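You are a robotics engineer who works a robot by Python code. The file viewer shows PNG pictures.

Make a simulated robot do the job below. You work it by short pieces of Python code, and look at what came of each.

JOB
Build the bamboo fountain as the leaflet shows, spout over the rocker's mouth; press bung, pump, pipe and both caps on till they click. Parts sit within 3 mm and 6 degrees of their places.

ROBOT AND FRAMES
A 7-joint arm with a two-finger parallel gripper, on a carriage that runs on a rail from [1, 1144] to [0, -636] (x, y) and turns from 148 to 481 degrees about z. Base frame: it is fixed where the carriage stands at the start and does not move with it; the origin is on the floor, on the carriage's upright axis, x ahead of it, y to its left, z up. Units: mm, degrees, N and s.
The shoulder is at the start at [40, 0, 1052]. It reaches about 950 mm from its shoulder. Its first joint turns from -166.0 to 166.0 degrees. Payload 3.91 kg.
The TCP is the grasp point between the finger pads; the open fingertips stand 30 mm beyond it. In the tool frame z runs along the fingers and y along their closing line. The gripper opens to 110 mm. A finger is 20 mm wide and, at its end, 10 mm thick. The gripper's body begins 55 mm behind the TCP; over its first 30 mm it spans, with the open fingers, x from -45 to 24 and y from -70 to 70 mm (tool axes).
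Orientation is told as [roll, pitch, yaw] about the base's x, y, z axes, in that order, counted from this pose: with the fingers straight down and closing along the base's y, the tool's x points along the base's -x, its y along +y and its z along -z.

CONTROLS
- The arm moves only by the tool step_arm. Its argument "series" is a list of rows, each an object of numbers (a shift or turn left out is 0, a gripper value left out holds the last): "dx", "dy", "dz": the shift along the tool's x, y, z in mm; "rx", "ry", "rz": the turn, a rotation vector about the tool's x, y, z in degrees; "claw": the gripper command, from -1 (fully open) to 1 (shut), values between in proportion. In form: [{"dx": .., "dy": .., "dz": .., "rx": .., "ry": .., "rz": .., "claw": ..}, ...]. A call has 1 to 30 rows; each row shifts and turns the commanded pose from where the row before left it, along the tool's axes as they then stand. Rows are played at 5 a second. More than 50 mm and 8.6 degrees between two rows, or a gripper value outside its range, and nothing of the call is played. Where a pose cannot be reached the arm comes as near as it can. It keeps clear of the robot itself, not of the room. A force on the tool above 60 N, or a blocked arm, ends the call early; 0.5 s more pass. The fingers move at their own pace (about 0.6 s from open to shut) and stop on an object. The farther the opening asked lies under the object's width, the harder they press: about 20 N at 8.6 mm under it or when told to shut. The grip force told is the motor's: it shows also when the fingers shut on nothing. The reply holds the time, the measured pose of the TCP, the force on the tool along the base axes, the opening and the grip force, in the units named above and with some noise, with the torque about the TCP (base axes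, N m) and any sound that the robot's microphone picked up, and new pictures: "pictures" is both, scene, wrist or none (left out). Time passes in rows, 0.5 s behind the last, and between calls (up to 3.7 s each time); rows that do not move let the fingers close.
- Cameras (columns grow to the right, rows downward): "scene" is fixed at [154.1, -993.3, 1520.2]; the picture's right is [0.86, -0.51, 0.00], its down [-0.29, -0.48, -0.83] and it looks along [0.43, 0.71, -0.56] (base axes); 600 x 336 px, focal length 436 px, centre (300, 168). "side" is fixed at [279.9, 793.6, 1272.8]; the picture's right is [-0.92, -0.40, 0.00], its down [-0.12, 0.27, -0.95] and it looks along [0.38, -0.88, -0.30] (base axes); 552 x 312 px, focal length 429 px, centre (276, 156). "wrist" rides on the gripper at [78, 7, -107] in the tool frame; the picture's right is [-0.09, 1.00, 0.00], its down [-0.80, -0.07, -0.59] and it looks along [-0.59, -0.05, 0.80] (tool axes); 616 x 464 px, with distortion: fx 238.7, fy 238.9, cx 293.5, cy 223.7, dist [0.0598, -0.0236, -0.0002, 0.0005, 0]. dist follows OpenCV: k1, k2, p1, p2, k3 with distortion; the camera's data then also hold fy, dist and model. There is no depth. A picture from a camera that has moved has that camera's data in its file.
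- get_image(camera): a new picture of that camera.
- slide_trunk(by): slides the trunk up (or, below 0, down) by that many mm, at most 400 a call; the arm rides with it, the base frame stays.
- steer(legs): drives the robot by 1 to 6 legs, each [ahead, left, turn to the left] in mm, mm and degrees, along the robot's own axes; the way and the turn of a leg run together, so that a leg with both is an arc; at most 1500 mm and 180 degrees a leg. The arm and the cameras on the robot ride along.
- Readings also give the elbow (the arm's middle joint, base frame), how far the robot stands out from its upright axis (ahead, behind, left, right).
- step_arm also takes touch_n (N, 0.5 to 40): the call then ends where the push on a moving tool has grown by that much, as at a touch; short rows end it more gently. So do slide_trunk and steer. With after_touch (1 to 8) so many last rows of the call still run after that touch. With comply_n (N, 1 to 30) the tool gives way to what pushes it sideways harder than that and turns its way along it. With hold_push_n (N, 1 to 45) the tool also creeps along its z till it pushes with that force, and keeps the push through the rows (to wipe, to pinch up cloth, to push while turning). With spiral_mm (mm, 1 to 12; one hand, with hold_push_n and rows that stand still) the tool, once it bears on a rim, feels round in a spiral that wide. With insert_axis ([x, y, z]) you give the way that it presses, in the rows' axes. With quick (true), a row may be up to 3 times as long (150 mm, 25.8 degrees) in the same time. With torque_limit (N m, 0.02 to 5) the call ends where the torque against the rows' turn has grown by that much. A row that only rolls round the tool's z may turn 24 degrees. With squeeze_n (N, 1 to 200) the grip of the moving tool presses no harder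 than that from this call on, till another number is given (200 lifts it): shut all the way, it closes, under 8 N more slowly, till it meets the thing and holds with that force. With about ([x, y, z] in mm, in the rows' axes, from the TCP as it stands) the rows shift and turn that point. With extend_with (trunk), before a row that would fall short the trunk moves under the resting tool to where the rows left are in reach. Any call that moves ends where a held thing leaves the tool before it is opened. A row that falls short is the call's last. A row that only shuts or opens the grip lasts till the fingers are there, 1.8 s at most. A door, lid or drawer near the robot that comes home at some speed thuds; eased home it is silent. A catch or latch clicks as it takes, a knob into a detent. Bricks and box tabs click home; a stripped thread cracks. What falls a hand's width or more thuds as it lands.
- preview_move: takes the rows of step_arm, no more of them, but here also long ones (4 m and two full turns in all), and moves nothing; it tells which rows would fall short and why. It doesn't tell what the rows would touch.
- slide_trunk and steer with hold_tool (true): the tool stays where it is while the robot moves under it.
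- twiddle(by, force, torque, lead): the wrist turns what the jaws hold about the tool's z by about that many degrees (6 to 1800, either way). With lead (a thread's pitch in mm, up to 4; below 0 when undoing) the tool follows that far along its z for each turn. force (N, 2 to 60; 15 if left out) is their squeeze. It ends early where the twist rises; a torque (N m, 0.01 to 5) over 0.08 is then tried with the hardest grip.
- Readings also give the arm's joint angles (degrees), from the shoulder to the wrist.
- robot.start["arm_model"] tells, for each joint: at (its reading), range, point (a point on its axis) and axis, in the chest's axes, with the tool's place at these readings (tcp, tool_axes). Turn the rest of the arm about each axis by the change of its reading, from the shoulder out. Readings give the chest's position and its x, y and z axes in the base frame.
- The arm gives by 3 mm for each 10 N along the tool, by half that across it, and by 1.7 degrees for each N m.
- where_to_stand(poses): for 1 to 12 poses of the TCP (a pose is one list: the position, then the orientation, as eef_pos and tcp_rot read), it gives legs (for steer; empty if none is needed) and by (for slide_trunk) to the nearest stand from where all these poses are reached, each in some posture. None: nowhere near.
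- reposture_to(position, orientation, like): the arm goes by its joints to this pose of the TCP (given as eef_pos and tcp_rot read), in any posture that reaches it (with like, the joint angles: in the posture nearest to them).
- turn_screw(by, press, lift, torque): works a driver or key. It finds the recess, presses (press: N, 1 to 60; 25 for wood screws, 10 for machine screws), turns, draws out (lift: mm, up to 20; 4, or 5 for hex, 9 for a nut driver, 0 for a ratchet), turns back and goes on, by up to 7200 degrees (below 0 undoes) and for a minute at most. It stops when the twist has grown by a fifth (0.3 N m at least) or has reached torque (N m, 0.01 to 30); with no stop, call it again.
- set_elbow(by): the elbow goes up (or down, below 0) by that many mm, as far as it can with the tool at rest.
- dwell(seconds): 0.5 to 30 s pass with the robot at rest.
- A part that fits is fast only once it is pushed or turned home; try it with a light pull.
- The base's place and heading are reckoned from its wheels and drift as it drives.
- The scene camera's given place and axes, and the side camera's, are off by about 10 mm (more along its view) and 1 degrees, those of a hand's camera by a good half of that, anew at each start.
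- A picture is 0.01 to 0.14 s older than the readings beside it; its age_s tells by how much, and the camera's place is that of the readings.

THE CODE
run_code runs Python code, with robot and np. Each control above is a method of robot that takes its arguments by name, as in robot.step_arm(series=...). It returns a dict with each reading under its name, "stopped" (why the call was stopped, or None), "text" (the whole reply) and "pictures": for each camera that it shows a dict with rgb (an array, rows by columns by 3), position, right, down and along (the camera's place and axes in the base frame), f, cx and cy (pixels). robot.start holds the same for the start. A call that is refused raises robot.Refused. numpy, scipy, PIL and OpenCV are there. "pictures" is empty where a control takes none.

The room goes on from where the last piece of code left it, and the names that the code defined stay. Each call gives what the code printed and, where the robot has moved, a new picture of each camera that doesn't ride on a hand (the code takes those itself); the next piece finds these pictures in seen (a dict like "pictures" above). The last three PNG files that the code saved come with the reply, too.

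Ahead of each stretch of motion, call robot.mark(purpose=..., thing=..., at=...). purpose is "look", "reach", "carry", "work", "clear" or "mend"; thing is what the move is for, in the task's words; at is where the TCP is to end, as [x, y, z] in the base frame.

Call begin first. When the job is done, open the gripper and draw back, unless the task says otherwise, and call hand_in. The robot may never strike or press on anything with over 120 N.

Request:
begin()

```text
The code runs in /workdir/runs/start0.
clock: 0.0
eef_pos: [140.9, -412.5, 1172.0]
tcp_rot: [0.0, 0.0, 0.0]
contact_force: [0.4, 0.2, -0.7]
ft_torque: [-0.01, -0.01, 0.02]
grip_width: 110.2
grip_force: 0.1
joint angles: [102.2, 4.9, 27.7, 99.4, -2.4, 76.2, -74.0]
elbow: [41.9, -68.9, 1428.0]
trunk travel left (down, up): [-497.0, 93.0]
robot x, y, heading: [2.0, -0.5, -0.1]
stands out: [209.0, 209.0, 1354.0, 846.0]
chest position: [0.8, -0.2, 1052.1]
chest axes: [[1.0, 0.0, 0.0], [0.0, 1.0, 0.0], [0.0, 0.0, 1.0]]
at 0 s; pictures: scene, side
```

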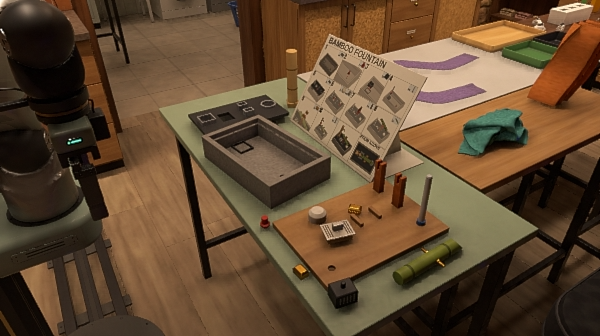

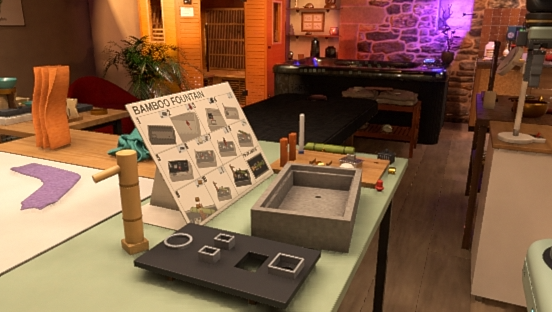

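```python
import numpy as np, cv2, json
from PIL import Image
print(robot.start.keys())
for k,v in robot.start.items():
    if k not in ('pictures',): print(k, v)
for k,p in robot.start['pictures'].items():
    print(k,{a:b for a,b in p.items() if a!='rgb'})
def save(img,name,scale=1,crop=None):
    if crop is not None:
        x0,y0,x1,y1=crop; img=img[y0:y1,x0:x1]
    im=cv2.resize(img,None,fx=scale,fy=scale,interpolation=cv2.INTER_CUBIC)
    Image.fromarray(im).save(name)
save(robot.start['pictures']['scene']['rgb'],'a.png',4,(150,20,500,330))
save(robot.start['pictures']['side']['rgb'],'b.png',4,(80,70,420,312))
w=robot.get_image(camera='wrist')
print({a:b for a,b in w['pictures']['wrist'].items() if a!='rgb'})
save(w['pictures']['wrist']['rgb'],'c.png',2)
```

```text
dict_keys(['stopped', 'text', 'clock', 'eef_pos', 'tcp_rot', 'contact_force', 'ft_torque', 'grip_width', 'grip_force', 'joint angles', 'elbow', 'trunk travel left (down, up)', 'robot x, y, heading', 'stands out', 'chest position', 'chest axes', 'pictures', 'arm_model'])
stopped None
text clock: 0.0
eef_pos: [140.9, -412.5, 1172.0]
tcp_rot: [0.0, 0.0, 0.0]
contact_force: [0.4, 0.2, -0.7]
ft_torque: [-0.01, -0.01, 0.02]
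grip_width: 110.2
grip_force: 0.1
joint angles: [102.2, 4.9, 27.7, 99.4, -2.4, 76.2, -74.0]
elbow: [41.9, -68.9, 1428.0]
trunk travel left (down, up): [-497.0, 93.0]
robot x, y, heading: [2.0, -0.5, -0.1]
stands out: [209.0, 209.0, 1354.0, 846.0]
chest position: [0.8, -0.2, 1052.1]
chest axes: [[1.0, 0.0, 0.0], [0.0, 1.0, 0.0], [0.0, 0.0, 1.0]]
clock 0.0
eef_pos [140.9, -412.5, 1172.0]
tcp_rot [0.0, 0.0, 0.0]
contact_force [0.4, 0.2, -0.7]
ft_torque [-0.01, -0.01, 0.02]
grip_width 110.2
grip_force 0.1
joint angles [102.2, 4.9, 27.7, 99.4, -2.4, 76.2, -74.0]
elbow [41.9, -68.9, 1428.0]
trunk travel left (down, up) [-497.0, 93.0]
robot x, y, heading [2.0, -0.5, -0.1]
stands out [209.0, 209.0, 1354.0, 846.0]
chest position [0.8, -0.2, 1052.1]
chest axes [[1.0, 0.0, 0.0], [0.0, 1.0, 0.0], [0.0, 0.0, 1.0]]
arm_model {'at': [102.15, 4.94, 27.69, 99.44, -2.37, 76.2, -73.99], 'range': [[-164.0, 164.0], [-84.0, 118.0], [-147.0, 147.0], [2.0, 147.0], [-164.0, 164.0], [-115.0, 115.0], [-172.0, 172.0]], 'point': [[40.0, 0.0, -160.0], [40.0, 0.0, 0.0], [37.9, -9.6, 113.6], [43.3, -68.3, 375.7], [75.1, -184.9, 384.9], [140.7, -413.4, 326.5], [140.7, -413.4, 256.5]], 'axis': [[0.0, 0.0, -1.0], [0.9776, -0.2105, 0.0], [-0.0181, -0.0843, 0.9963], [0.9631, 0.2661, 0.0401], [0.2679, -0.9334, -0.2386], [0.9612, 0.2759, -0.0001], [-0.0001, 0.0, -1.0]], 'slides': [False, False, False, False, False, False, False], 'tcp': [140.7, -413.4, 121.5], 'tool_axes': [[-1.0, 0.0, 0.0001], [0.0, 1.0, 0.0], [-0.0001, 0.0, -1.0]]}
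scene {'position': array([ 154.1, -993.3, 1520.2]), 'right': array([ 0.8584, -0.513 ,  0.    ]), 'down': array([-0.2853, -0.4774, -0.8311]), 'along': array([ 0.4263,  0.7134, -0.5561]), 'f': 436.0, 'cx': 300.0, 'cy': 168.0, 'age_s': 0.096}
wrist {'position': array([  64.2, -407.1, 1281.4]), 'right': array([8.89e-02, 9.96e-01, 5.00e-04]), 'down': array([ 0.8002, -0.0717,  0.5954]), 'along': array([ 0.5931, -0.0525, -0.8035]), 'f': 238.7, 'cx': 293.5, 'cy': 223.7, 'fy': 238.9, 'dist': array([ 0.0598, -0.0236, -0.0002,  0.0005,  0.    ]), 'model': 'radial', 'age_s': 0.034}
side {'position': array([ 279.9,  793.6, 1272.8]), 'right': array([-0.9177, -0.3973,  0.    ]), 'down': array([-0.1185,  0.2736, -0.9545]), 'along': array([ 0.3793, -0.8759, -0.2982]), 'f': 428.6, 'cx': 276.0, 'cy': 156.0, 'age_s': 0.06}
{'position': array([  64.2, -407.1, 1281.4]), 'right': array([8.89e-02, 9.96e-01, 5.00e-04]), 'down': array([ 0.8002, -0.0717,  0.5954]), 'along': array([ 0.5931, -0.0525, -0.8035]), 'f': 238.7, 'cx': 293.5, 'cy': 223.7, 'fy': 238.9, 'dist': array([ 0.0598, -0.0236, -0.0002,  0.0005,  0.    ]), 'model': 'radial', 'age_s': 0.034}
at 0 s; pictures: a.png, b.png, c.png
```

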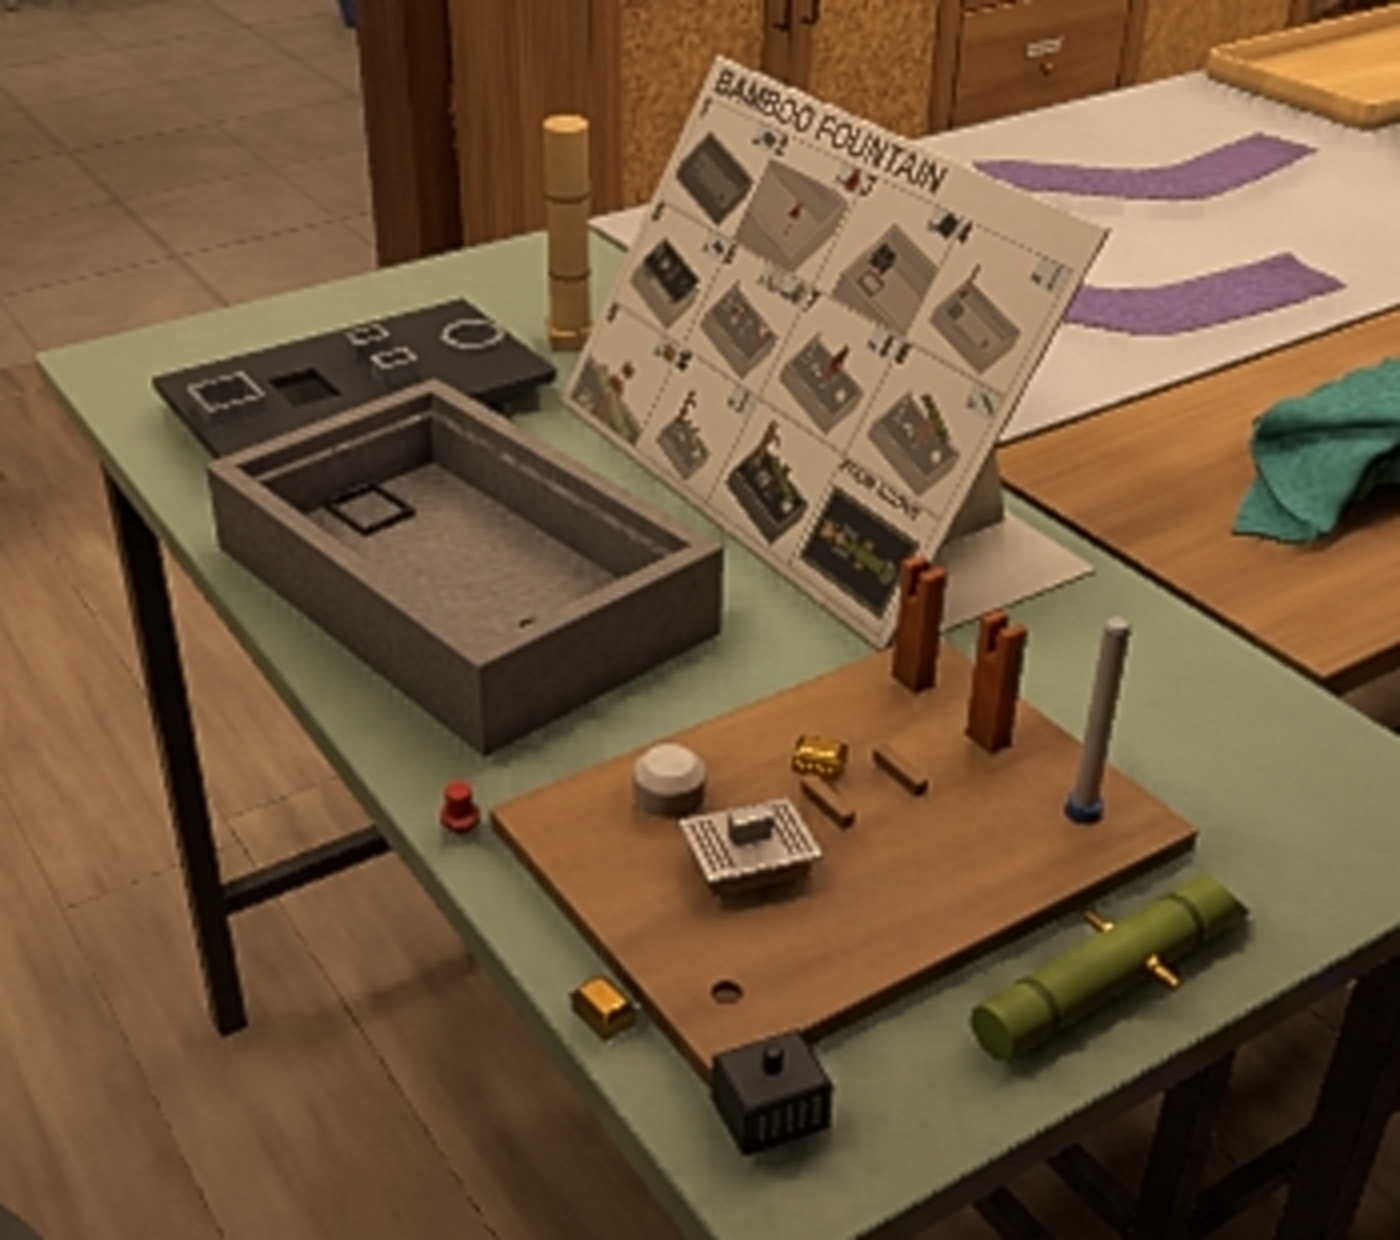

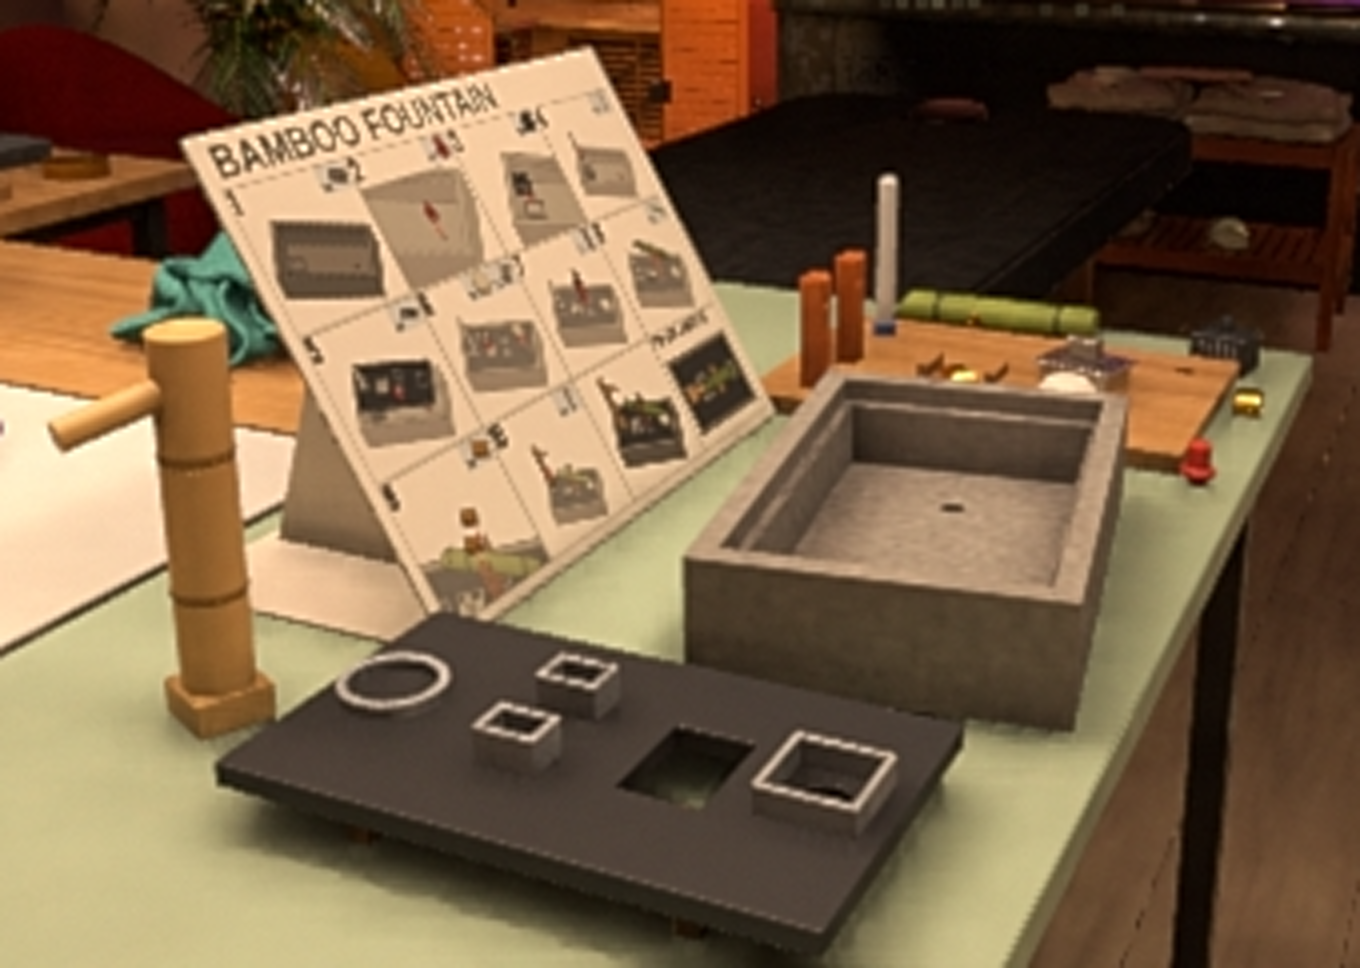

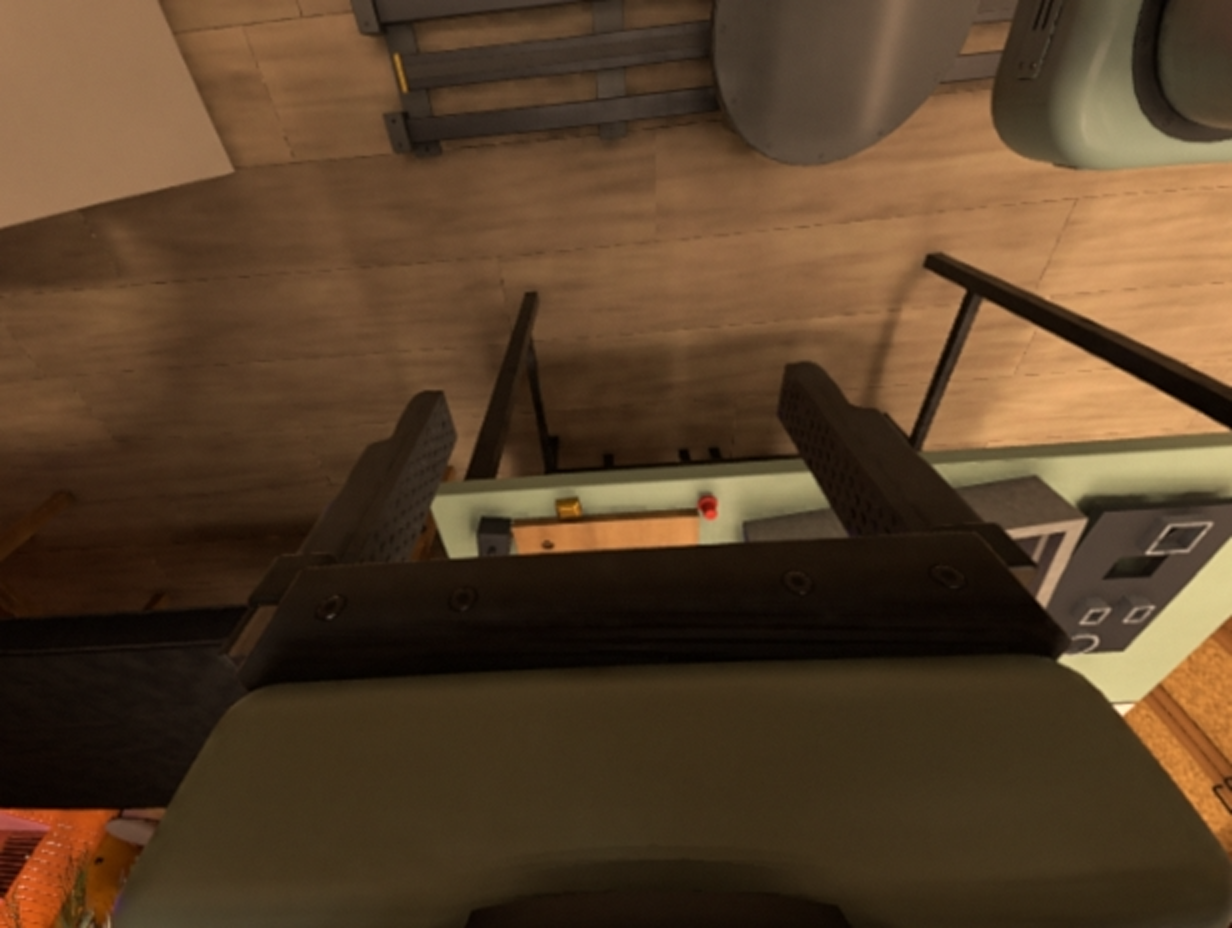

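```python
from scipy.spatial.transform import Rotation as Rot
def grab(cam,n=6):
    ims=[];ps=[]
    for i in range(n):
        p=robot.get_image(camera=cam)['pictures'][cam]; ims.append(p['rgb'].astype(float)); ps.append(p)
    q=dict(ps[-1]); q['rgb']=np.clip(np.mean(ims,0),0,255).astype(np.uint8)
    for k in ('position','right','down','along'): q[k]=np.mean([np.array(p[k]) for p in ps],0)
    return q
def camR(c):
    M=np.array([c['right'],c['down'],c['along']],float)
    u,s,vt=np.linalg.svd(M); return u@vt
def Kof(c): return np.array([[c['f'],0,c['cx']],[0,c.get('fy',c['f']),c['cy']],[0,0,1.]])
def distof(c): return np.array(c.get('dist',np.zeros(5)),float)
def proj(c,P):
    P=np.atleast_2d(np.array(P,float)); X=(P-np.array(c['position']))@camR(c).T
    uv,_=cv2.projectPoints(X,np.zeros(3),np.zeros(3),Kof(c),distof(c)); return uv[:,0,:]
def ray(c,uv):
    p=cv2.undistortPointsIter(np.array(uv,float).reshape(1,1,2),Kof(c),distof(c),None,None,(cv2.TERM_CRITERIA_COUNT|cv2.TERM_CRITERIA_EPS,50,1e-9))[0,0]
    d=camR(c).T@np.array([p[0],p[1],1.]); return np.array(c['position'],float),d/np.linalg.norm(d)
def onz(c,uv,z):
    o,d=ray(c,uv); return o+d*(z-o[2])/d[2]
def tri(*obs):
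    A=np.zeros((3,3));b=np.zeros(3);R=[]
    for c,uv in obs:
        o,d=ray(c,uv); M=np.eye(3)-np.outer(d,d);A+=M;b+=M@o;R.append((o,M))
    P=np.linalg.solve(A,b); return P,[round(float(np.linalg.norm(M@(P-o))),1) for o,M in R]
def view(c,name,crop=None,scale=4,grid=10,gamma=1.0,pts=None,lines=None):
    img=c['rgb'] if isinstance(c,dict) else c
    H,W=img.shape[:2]
    x0,y0,x1,y1=crop if crop is not None else (0,0,W,H)
    x0=max(0,int(x0));y0=max(0,int(y0));x1=min(W,int(x1));y1=min(H,int(y1))
    im=img[y0:y1,x0:x1]
    if gamma!=1: im=(255*(im/255.)**gamma).astype(np.uint8)
    im=cv2.resize(im,None,fx=scale,fy=scale,interpolation=cv2.INTER_CUBIC).copy()
    T=lambda u,v:(int(round((u-x0+.5)*scale-.5)),int(round((v-y0+.5)*scale-.5)))
    if grid:
        for u in range((x0//grid+1)*grid,x1,grid):
            a=T(u,y0)[0]; cv2.line(im,(a,0),(a,8),(0,255,255),1); cv2.putText(im,str(u),(a-12,20),0,0.38,(0,255,255),1)
            for v in range((y0//grid+1)*grid,y1,grid):
                cv2.circle(im,T(u,v),1,(0,255,255),-1)
        for v in range((y0//grid+1)*grid,y1,grid):
            a=T(x0,v)[1]; cv2.line(im,(0,a),(8,a),(0,255,255),1); cv2.putText(im,str(v),(10,a+4),0,0.38,(0,255,255),1)
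    if pts is not None:
        for u,v in pts: cv2.drawMarker(im,T(u,v),(255,0,255),cv2.MARKER_CROSS,9,1)
    if lines is not None:
        for L in lines:
            for a,b in zip(L[:-1],L[1:]): cv2.line(im,T(*a),T(*b),(0,255,0),1,cv2.LINE_AA)
    Image.fromarray(im).save(name)
np.set_printoptions(precision=2,suppress=True,linewidth=160)
S0=grab('scene',10);D0=grab('side',10);W0=grab('wrist',6)
view(S0,'a.png',(180,90,340,240),8,gamma=.8)
view(S0,'b.png',(250,150,480,320),6,gamma=.8)
view(D0,'c.png',(110,100,410,312),5,gamma=.8)
print(robot.get_image(camera='side')['text'])
```

```text
taken
at 0 s; pictures: a.png, b.png, c.png
```

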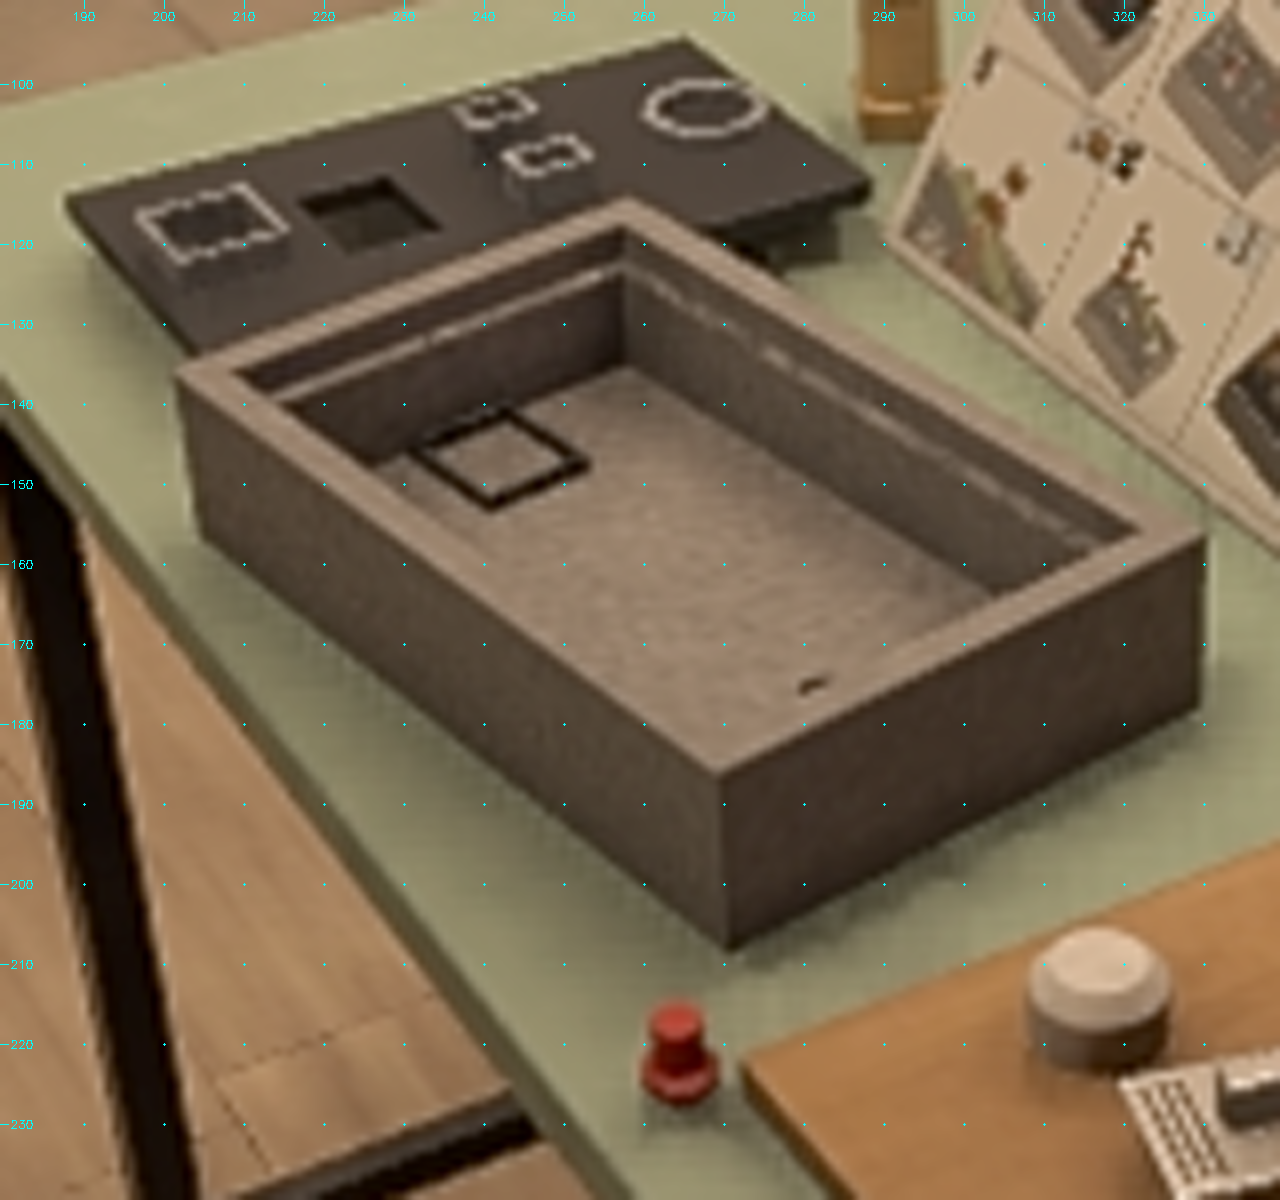

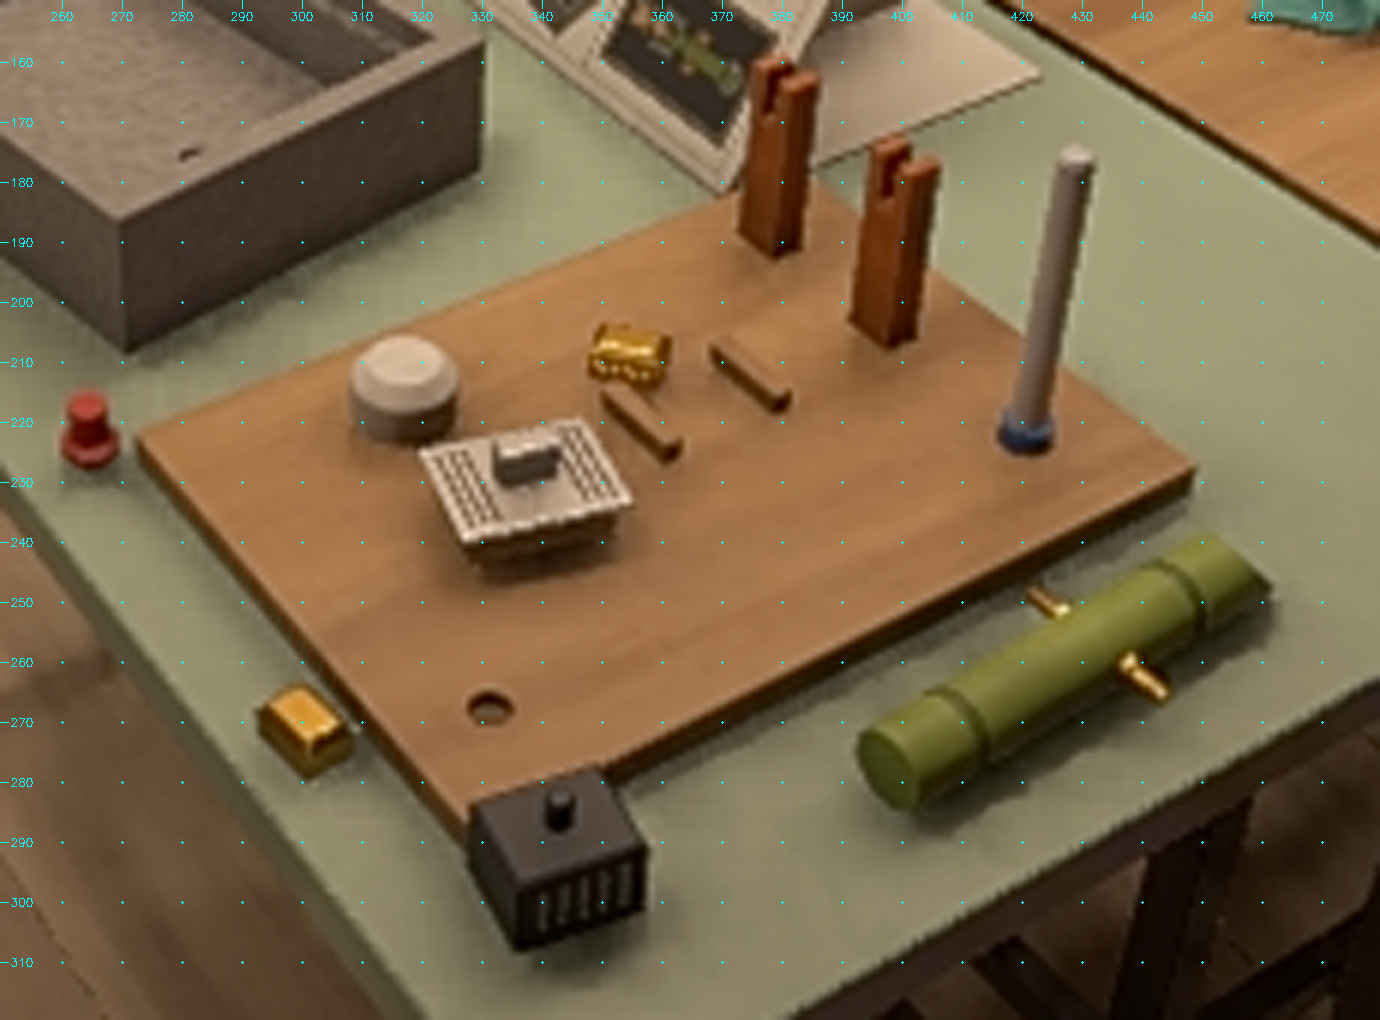

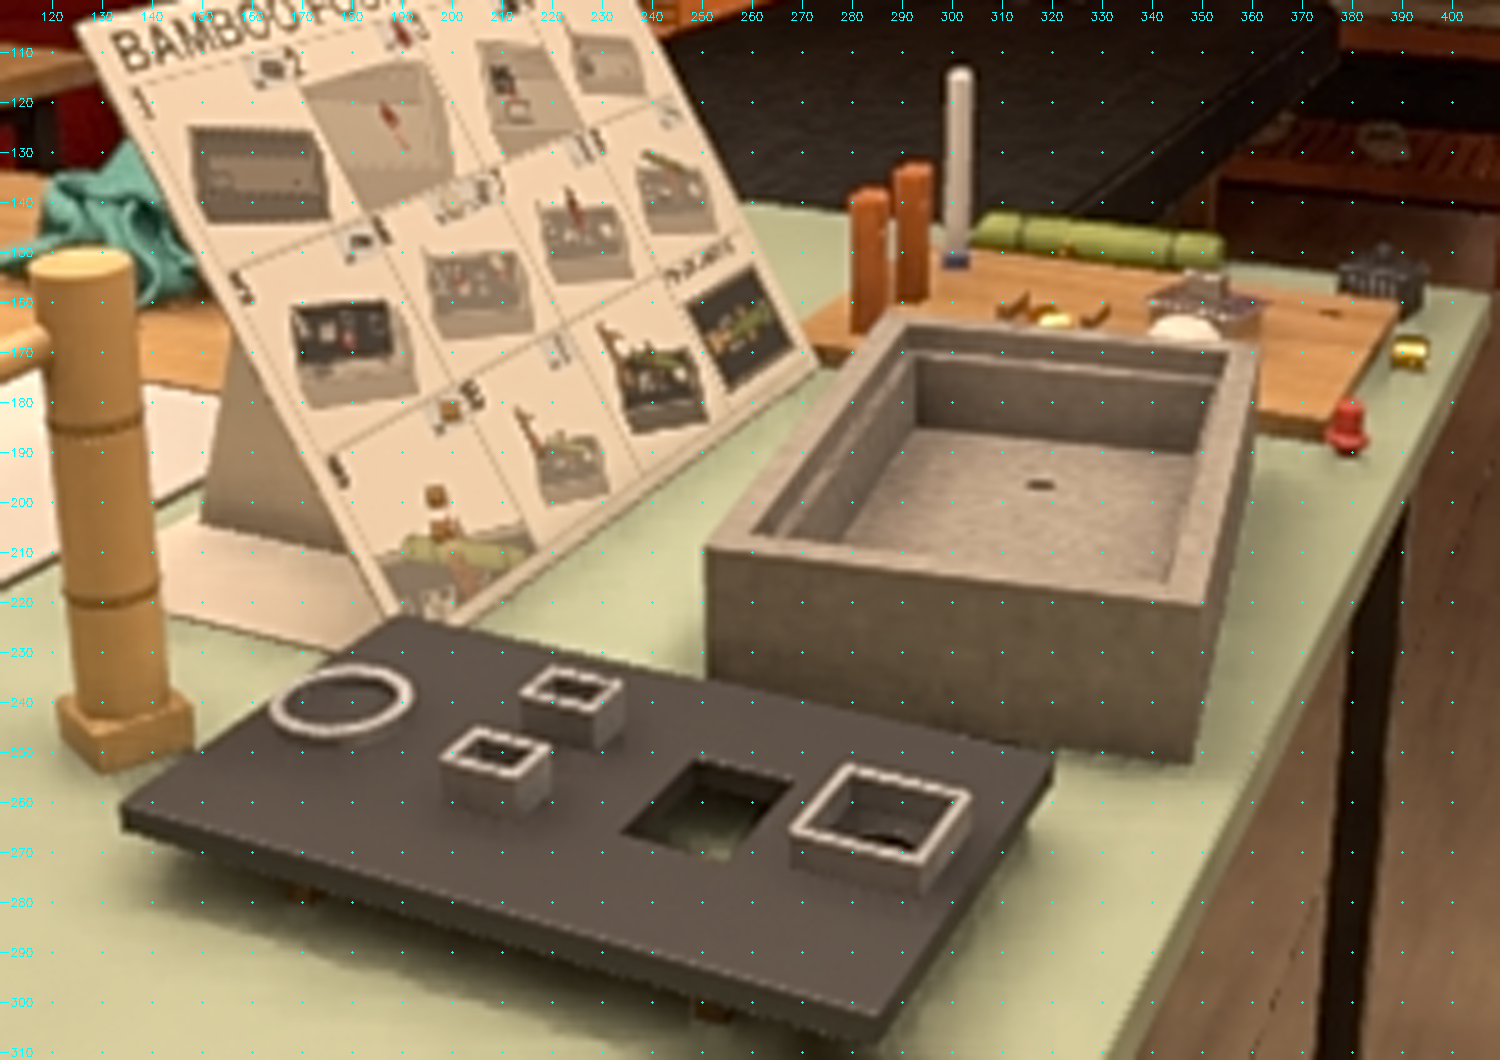

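```python
pairs={
'basin top near(-x,-y)':((269.5,186),(361,168)),
'basin top (+x,-y)':((330.3,156.3),(288.3,161)),
'basin top (+x,+y)':((257.7,114),(250.7,208.5)),
'basin top (-x,+y)':((201.7,136),(350,220)),
'basin bot (-x,+y)':((204.3,156.3),(348,252)),
'bung top':((264,217),(379.5,180.7)),
'pipe top':((429,175),(301.5,113)),
'pump top':((343,282),(386,148.8)),
'cap1':((300,269),(391.5,168.5)),
'cap2':((354.5,207),(320.5,163)),
'stone':((317,210),(346.5,163.5)),
'post1':((380.5,161),(283.3,138)),
'post2':((400.5,174.5),(292.2,133)),
'spout top':((291,50.5),(126,152)),
'lid (-x,+y)':((187.7,114.7),(285.5,302)),
'lid (+x,+y)':((265,94),(134,260)),
'lid (+x,-y)':((288.5,112),(190.5,222)),
'ring':((267.6,103),(177.8,239.7)),
'sq':((206,117.3),(285.7,262.3)),
'sock1':((241.5,103),(208.7,249.7)),
'sock2':((247.8,109),(223.7,237.2)),
'leaf TL':((329.5,33.5),(124.8,104.3)),
'leaf TR':((427.3,77),(227,81.5)),
'leaf BR':((370,182),(273.5,173)),
'hole':((281.5,175.5),(317.6,196.3)),
'board(-x,+y)':((272.3,222.5),(375,184.5)),
}
T3={}
for k,(a,b) in pairs.items():
    P,e=tri((S0,a),(D0,b));T3[k]=P;print(k,P,e)
```

```text
basin top near(-x,-y) [ 503.63 -255.8   918.07] [10.3, 10.3]
basin top (+x,-y) [ 693.69 -228.88  921.98] [10.0, 10.0]
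basin top (+x,+y) [646.37  87.57 919.59] [7.1, 7.1]
basin top (-x,+y) [453.87  54.33 916.14] [8.7, 8.7]
basin bot (-x,+y) [453.67  57.12 848.46] [8.6, 8.6]
bung top [ 462.87 -299.93  873.93] [11.6, 11.6]
pipe top [ 754.94 -495.8   999.65] [10.9, 10.9]
pump top [ 492.99 -560.19  890.92] [14.1, 14.1]
cap1 [ 457.86 -464.3   857.93] [13.4, 13.4]
cap2 [ 654.46 -383.35  877.03] [14.0, 14.0]
stone [ 567.85 -359.9   891.31] [11.3, 11.3]
post1 [ 756.67 -346.38  951.39] [10.2, 10.2]
post2 [ 756.28 -415.33  951.94] [11.8, 11.8]
spout top [ 836.9   208.99 1047.82] [4.4, 4.4]
lid (-x,+y) [489.1  285.26 874.89] [5.2, 5.2]
lid (+x,+y) [772.69 286.93 880.38] [5.0, 5.0]
lid (+x,-y) [771.07 119.51 880.24] [7.2, 7.2]
ring [740.11 204.57 886.56] [5.7, 5.7]
sq [522.51 205.02 890.8 ] [6.5, 6.5]
sock1 [656.67 229.32 897.04] [5.7, 5.7]
sock2 [655.74 178.88 896.79] [5.6, 5.6]
leaf TL [ 918.43  111.47 1114.68] [4.7, 4.7]
leaf TR [ 915.48 -305.34 1114.99] [8.6, 8.6]
leaf BR [ 770.44 -300.35  855.21] [12.2, 12.2]
hole [ 587.32 -160.78  861.53] [9.4, 9.4]
board(-x,+y) [ 476.82 -310.45  858.05] [12.9, 12.9]
at 0 s; pictures: none, as the robot has not moved
```

```python
def rect(c,quad,name,size=(1680,1188)):
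    Hm=cv2.getPerspectiveTransform(np.float32(quad),np.float32([[0,0],[size[0],0],[size[0],size[1]],[0,size[1]]]))
    im=cv2.warpPerspective(c['rgb'],Hm,size,flags=cv2.INTER_CUBIC); Image.fromarray(im).save(name); return im
rect(S0,[(329.5,33.5),(427.3,77),(370,182),(290.5,119)],'a.png',(1260,891))
rect(D0,[(124.8,104.3),(227,81.5),(273.5,173),(193,229)],'b.png',(1260,891))
view(W0,'c.png',(200,150,616,370),3,grid=20,gamma=.7)
```

```text
at 0 s; pictures: a.png, b.png, c.png
```

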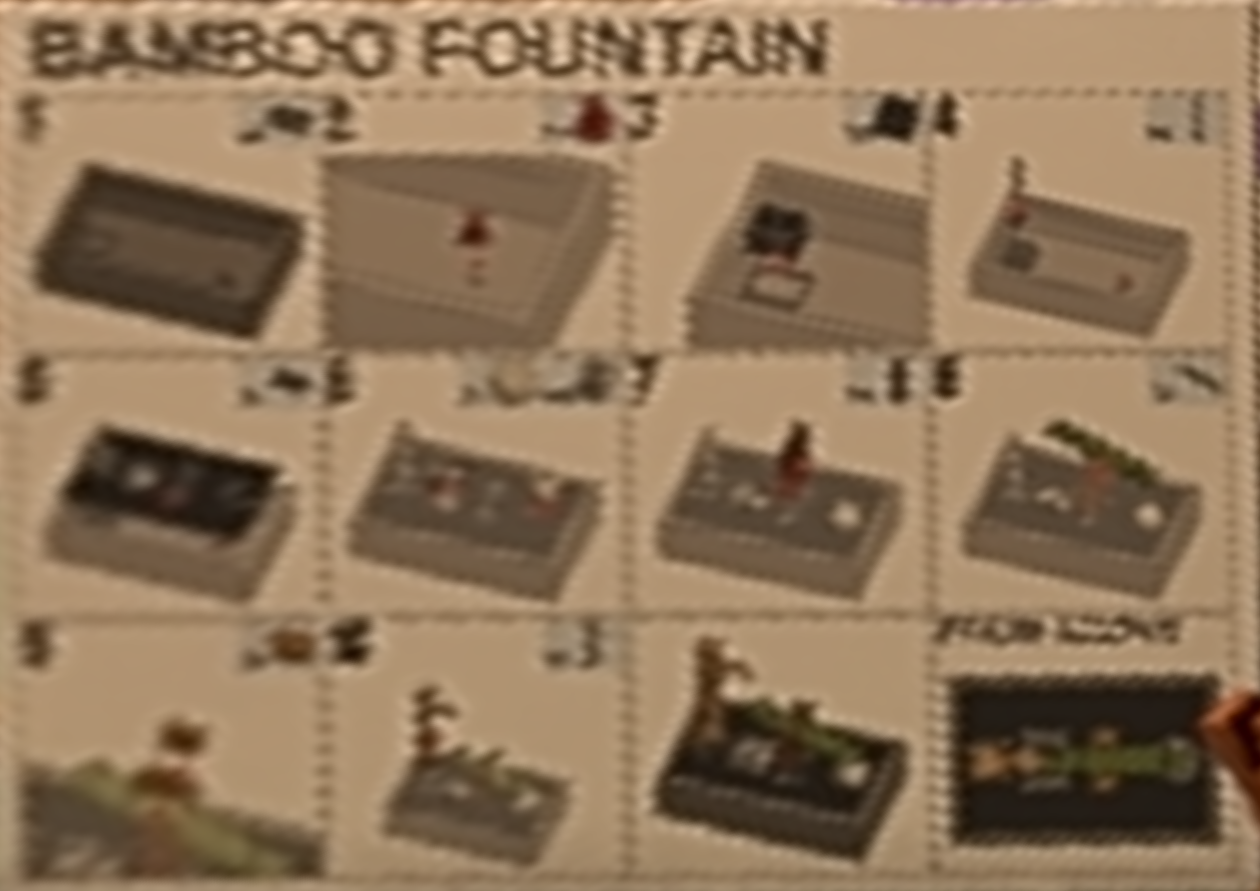

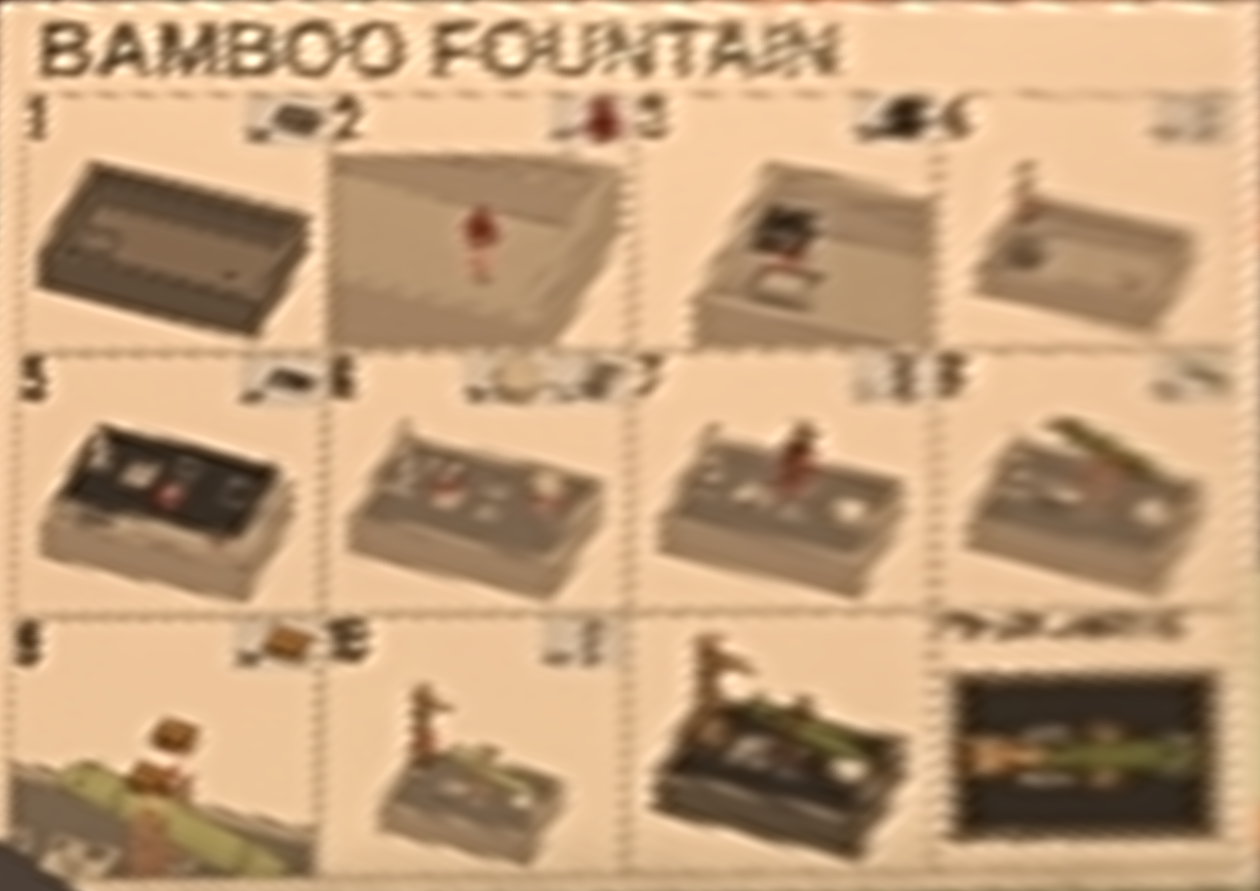

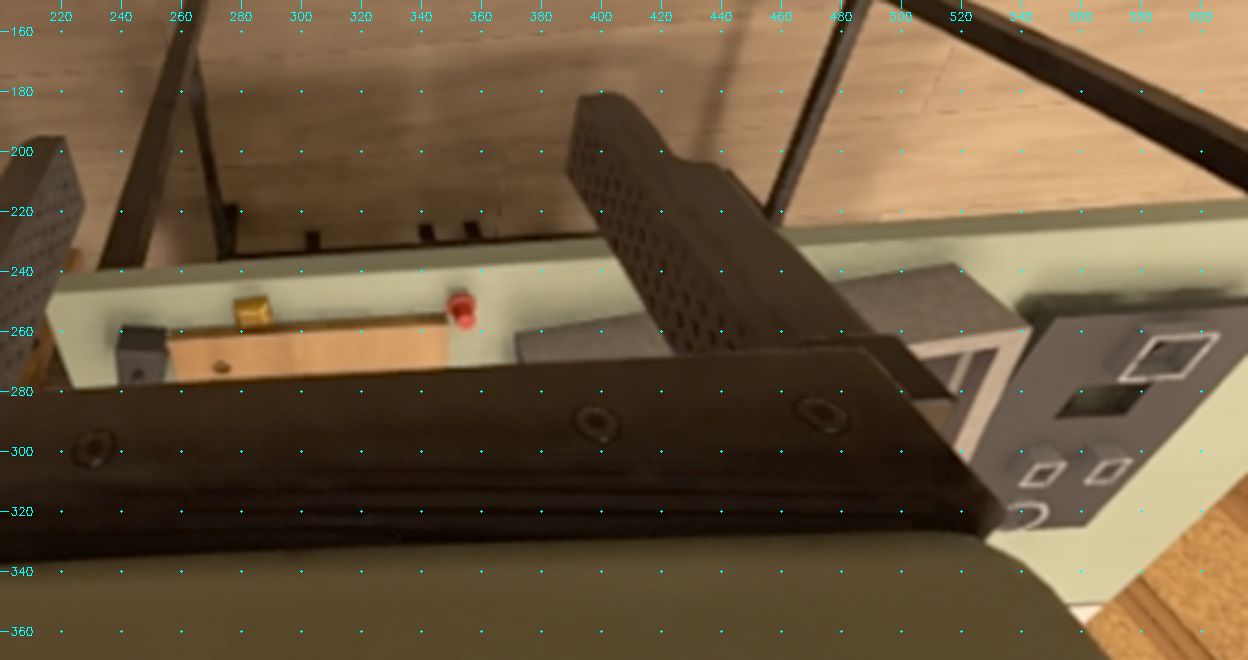

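```python
from scipy.spatial.transform import Slerp
R0=np.diag([-1.,1,-1])
def RR(roll=0,pitch=0,yaw=0): return Rot.from_euler('xyz',[roll,pitch,yaw],degrees=True).as_matrix()@R0
def rpy(R): return Rot.from_matrix(R@R0.T).as_euler('xyz',degrees=True)
ST={'r':robot.start,'claw':-1.0}
def pose(r=None):
    r=r or ST['r']; return np.array(r['eef_pos'],float),RR(*r['tcp_rot'])
def claw_of(w): return float(np.clip(1-2*w/110.,-1,1))
def show(r):
    keys=['eef_pos','tcp_rot','contact_force','ft_torque','grip_width','grip_force','joint angles','robot x, y, heading']
    print('stopped:',r['stopped'],'|',' '.join(f"{k}={r[k]}" for k in keys if k in r))
    known=set(keys)|{'clock','elbow','trunk travel left (down, up)','stands out','chest position','chest axes'}
    for l in r['text'].split('\n'):
        if l.split(':')[0] not in known: print('   >',l)
def plan(wps,v=42.,w=7.5,blend=40.,start=None,claw0=None,ease=True,vend=None):
    """wps: list of (pos,R or None,claw or None). Returns list of (p,R,claw) on a rounded, eased path."""
    p0,Ra=start if start is not None else pose()
    P=[p0];Rs=[Ra];C=[ST['claw'] if claw0 is None else claw0]
    for wp in wps:
        wp=tuple(wp)+(None,)*(3-len(wp))
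        P.append(np.array(wp[0],float));Rs.append(Rs[-1] if wp[1] is None else wp[1]);C.append(C[-1] if wp[2] is None else wp[2])
    n=len(P)-1; sl=Slerp(np.arange(n+1),Rot.from_matrix(np.array(Rs)))
    L=[max(np.linalg.norm(P[i+1]-P[i]),1e-6) for i in range(n)]
    us=np.linspace(0,n,400*n+1); pts=np.array([np.interp(us,np.arange(n+1),np.array(P)[:,k]) for k in range(3)]).T
    for i in range(1,n):
        a=min(blend/L[i-1],.5);b=min(blend/L[i],.5)
        A=P[i]+(P[i-1]-P[i])*a;B=P[i]+(P[i+1]-P[i])*b
        m=(us>=i-a)&(us<=i+b);t=np.interp(us[m],[i-a,i,i+b],[0,.5,1])[:,None]
        pts[m]=(1-t)**2*A+2*t*(1-t)*P[i]+t**2*B
    rs=sl(us); dang=np.degrees((rs[:-1].inv()*rs[1:]).magnitude()); dd=np.linalg.norm(np.diff(pts,axis=0),axis=1)
    s=np.r_[0,np.cumsum(np.maximum(dd/v,dang/w)+1e-9)]; tot=s[-1]
    if ease:
        N=max(2,int(np.ceil(tot+1.6))); wts=np.array([min(1,(k+.9)/2.2,(N-k-.3)/2.4) for k in range(N)])
        while wts.sum()<tot:
            N+=1; wts=np.array([min(1,(k+.9)/2.2,(N-k-.3)/2.4) for k in range(N)])
    else:
        N=max(1,int(np.ceil(tot-1e-4))); wts=np.ones(N)
    ss=np.cumsum(wts)/wts.sum()*tot; uu=np.clip(np.interp(ss,s,us),0,n)
    return [(np.array([np.interp(u,us,pts[:,k]) for k in range(3)]),sl([u]).as_matrix()[0],float(np.interp(u,np.arange(n+1),C))) for u in uu]
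def rows_of(path,start=None):
    p,R=start if start is not None else pose(); rows=[]
    for q,Q,c in path:
        d=R.T@(q-p); rv=Rot.from_matrix(R.T@Q).as_rotvec(degrees=True)
        rows.append(dict(dx=float(d[0]),dy=float(d[1]),dz=float(d[2]),rx=float(rv[0]),ry=float(rv[1]),rz=float(rv[2]),claw=float(c))); p,R=q,Q
    return rows
def prev(wps,**k):
    rows=rows_of(plan(wps,**k)); print(len(rows),'rows')
    print(robot.preview_move(series=rows[:30])['text'])
def play(rows,quiet=False,**opt):
    for i in range(0,len(rows),30):
        r=robot.step_arm(series=rows[i:i+30],pictures='none',**opt); ST['r']=r; ST['claw']=rows[i:i+30][-1].get('claw',ST['claw'])
        if r['stopped']: break
    if not quiet: show(r)
    return r
def go(wps,v=42.,w=7.5,blend=40.,ease=True,extra=None,**opt):
    rows=rows_of(plan(wps,v=v,w=w,blend=blend,ease=ease))
    if extra: rows+=extra
    return play(rows,**opt)
VIEWS={}
def snap(name,n=4):
    c=grab('wrist',n); c['tcp'],c['R']=pose(); c['base']=list(ST['r']['robot x, y, heading']); c['grip']=ST['r']['grip_width']; VIEWS[name]=c; return c
W0['tcp'],W0['R']=pose(robot.start);W0['base']=list(robot.start['robot x, y, heading']);VIEWS['W0']=W0
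print(W0['R'].T@(W0['position']-W0['tcp']), camR(W0)@W0['R'])
prev([((570,-340,1110),RR(0,-10,0)),((690,-110,1120),RR(0,-38,0))],blend=150)
for nm,ps in {'pipe':[[755,-496,1000,0,0,0],[755,-496,1040,0,0,0]],'pump':[[493,-560,890,0,0,0]],'all':[[755,-496,1040,0,0,0],[493,-560,890,0,0,0],[560,20,1040,0,0,0],[756,-346,960,0,0,0]],'spout':[[837,209,1030,0,0,0]],'spout2':[[837,209,1000,0,-45,0]]}.items():
    print(nm,robot.where_to_stand(poses=ps)['text'])
```

```text
[  76.7    5.4 -109.4] [[-0.09  1.   -0.  ]
 [-0.8  -0.07 -0.6 ]
 [-0.59 -0.05  0.8 ]]
18 rows
every row is in reach
pipe legs: None
by: None
pump legs: [[-0.1, -225.5, 0.0]]
by: 0.0
all legs: None
by: None
spout legs: None
by: None
spout2 legs: [[0.1, 149.5, 0.0]]
by: 0.0
at 0 s; pictures: scene, side
```

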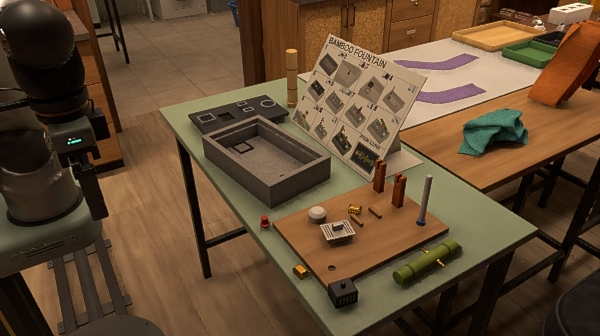

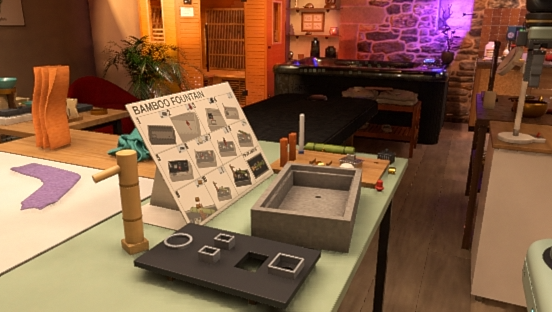

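```python
from scipy.optimize import least_squares
AM=robot.start['arm_model']
Jp=np.array(AM['point']);Ja=np.array(AM['axis']);Ja/=np.linalg.norm(Ja,axis=1)[:,None];Jq=np.array(AM['at']);Jr=np.array(AM['range'])
def fk(q,full=False):
    R=np.eye(3);t=np.zeros(3);pts=[]
    for i in range(7):
        pts.append(R@Jp[i]+t)
        Ri=Rot.from_rotvec(Ja[i]*np.radians(q[i]-Jq[i])).as_matrix()
        t=R@(Jp[i]-Ri@Jp[i])+t;R=R@Ri
    p=R@np.array(AM['tcp'])+t;Q=R@np.array(AM['tool_axes']).T
    return (p,Q,pts) if full else (p,Q)
for q4 in (2,10,20,30,40,50,60):
    q=Jq.copy();q[3]=q4;p,Q,pts=fk(q,True);print(q4,np.linalg.norm(pts[5]-pts[1]))
def ik(p,R,by=0,bz=1052,q0=None):
    pc=np.array(p)-np.array([0,by,bz]); q0=np.array([0,50,0,60,0,70,0.]) if q0 is None else np.array(q0,float)
    def f(q):
        a,A=fk(q);return np.r_[a-pc,Rot.from_matrix(A@R.T).as_rotvec()*200,(q-q0)*0.002]
    s=least_squares(f,np.clip(q0,Jr[:,0]+1,Jr[:,1]-1),bounds=(Jr[:,0],Jr[:,1]));return s.x,np.linalg.norm(s.fun[:6])
print(fk([0,0,0,90,0,90,0]))
for nm,p,R,by in [('pipe',(755,-496,1000),RR(),-496),('pipe',(755,-496,1000),RR(0,-20,0),-400),('pipe',(755,-496,1040),RR(0,-20,0),-400),('post',(756,-346,940),RR(),-380),('post',(756,-346,980),RR(),-380),('post',(756,-346,980),RR(0,-15,0),-380),('spout',(837,209,1030),RR(0,-30,0),150),('rocker',(690,-590,870),RR(),-400),('lid',(656,205,900),RR(),100)]:
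    print(nm,p,ik(p,R,by))
for ps in ([[756,-346,940,0,0,0]],[[756,-346,980,0,0,0]],[[756,-346,980,0,-10,0]],[[755,-496,1030,0,-15,0]],[[755,-496,1030,0,-25,0]],[[837,209,1040,0,-30,0]]):
    print(ps,robot.where_to_stand(poses=ps)['text'].replace('\n',' '))
```

```text
2 741.1616829743962
10 743.733146320534
20 741.8559554499005
30 734.3368976174294
40 721.2333254488497
50 702.6452012545282
60 678.7143581389813
(array([437.83,   0.01, 212.82]), array([[-1.,  0.,  0.],
       [ 0.,  1., -0.],
       [-0., -0., -1.]]))
pipe (755, -496, 1000) (array([ 0.  , 61.94, -0.  , 32.85,  0.01, 85.21, -0.01]), np.float64(0.00020637377355326057))
pipe (755, -496, 1000) (array([ 9.43, 46.63,  1.81, 64.25,  2.05, 49.36, -9.49]), np.float64(5.9497877862926676e-05))
pipe (755, -496, 1040) (array([ 9.22, 44.97,  1.47, 60.82,  2.23, 54.45, -9.35]), np.float64(4.586418552463546e-05))
post (756, -346, 940) (array([-2.71, 63.64,  0.01, 39.  , -0.01, 77.37,  2.71]), np.float64(0.00012344422130876624))
post (756, -346, 980) (array([-2.71, 62.66,  0.02, 34.58, -0.01, 82.76,  2.72]), np.float64(0.00017891187683984305))
post (756, -346, 980) (array([-3.15, 49.54, -0.42, 61.14, -0.53, 54.34,  3.16]), np.float64(3.65957905155385e-05))
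spout (837, 209, 1030) (array([-5.47, 55.94, -1.63, 44.18, -1.44, 50.  ,  5.54]), np.float64(2.5623656471287837e-05))
rocker (690, -590, 870) (array([ 16.34,  58.69,   0.1 ,  60.43,  -0.09,  60.88, -16.25]), np.float64(3.328473949144034e-05))
lid (656, 205, 900) (array([-9.59, 47.9 ,  0.13, 76.77, -0.11, 55.33,  9.74]), np.float64(5.833401696330301e-05))
[[756, -346, 940, 0, 0, 0]] legs: None by: None
[[756, -346, 980, 0, 0, 0]] legs: None by: None
[[756, -346, 980, 0, -10, 0]] legs: [[-0.1, -225.5, 0.0]] by: 0.0
[[755, -496, 1030, 0, -15, 0]] legs: [[-0.2, -375.5, 0.0]] by: 0.0
[[755, -496, 1030, 0, -25, 0]] legs: [[-0.2, -450.0, 0.0]] by: 0.0
[[837, 209, 1040, 0, -30, 0]] legs: None by: None
at 0 s; pictures: scene, side
```

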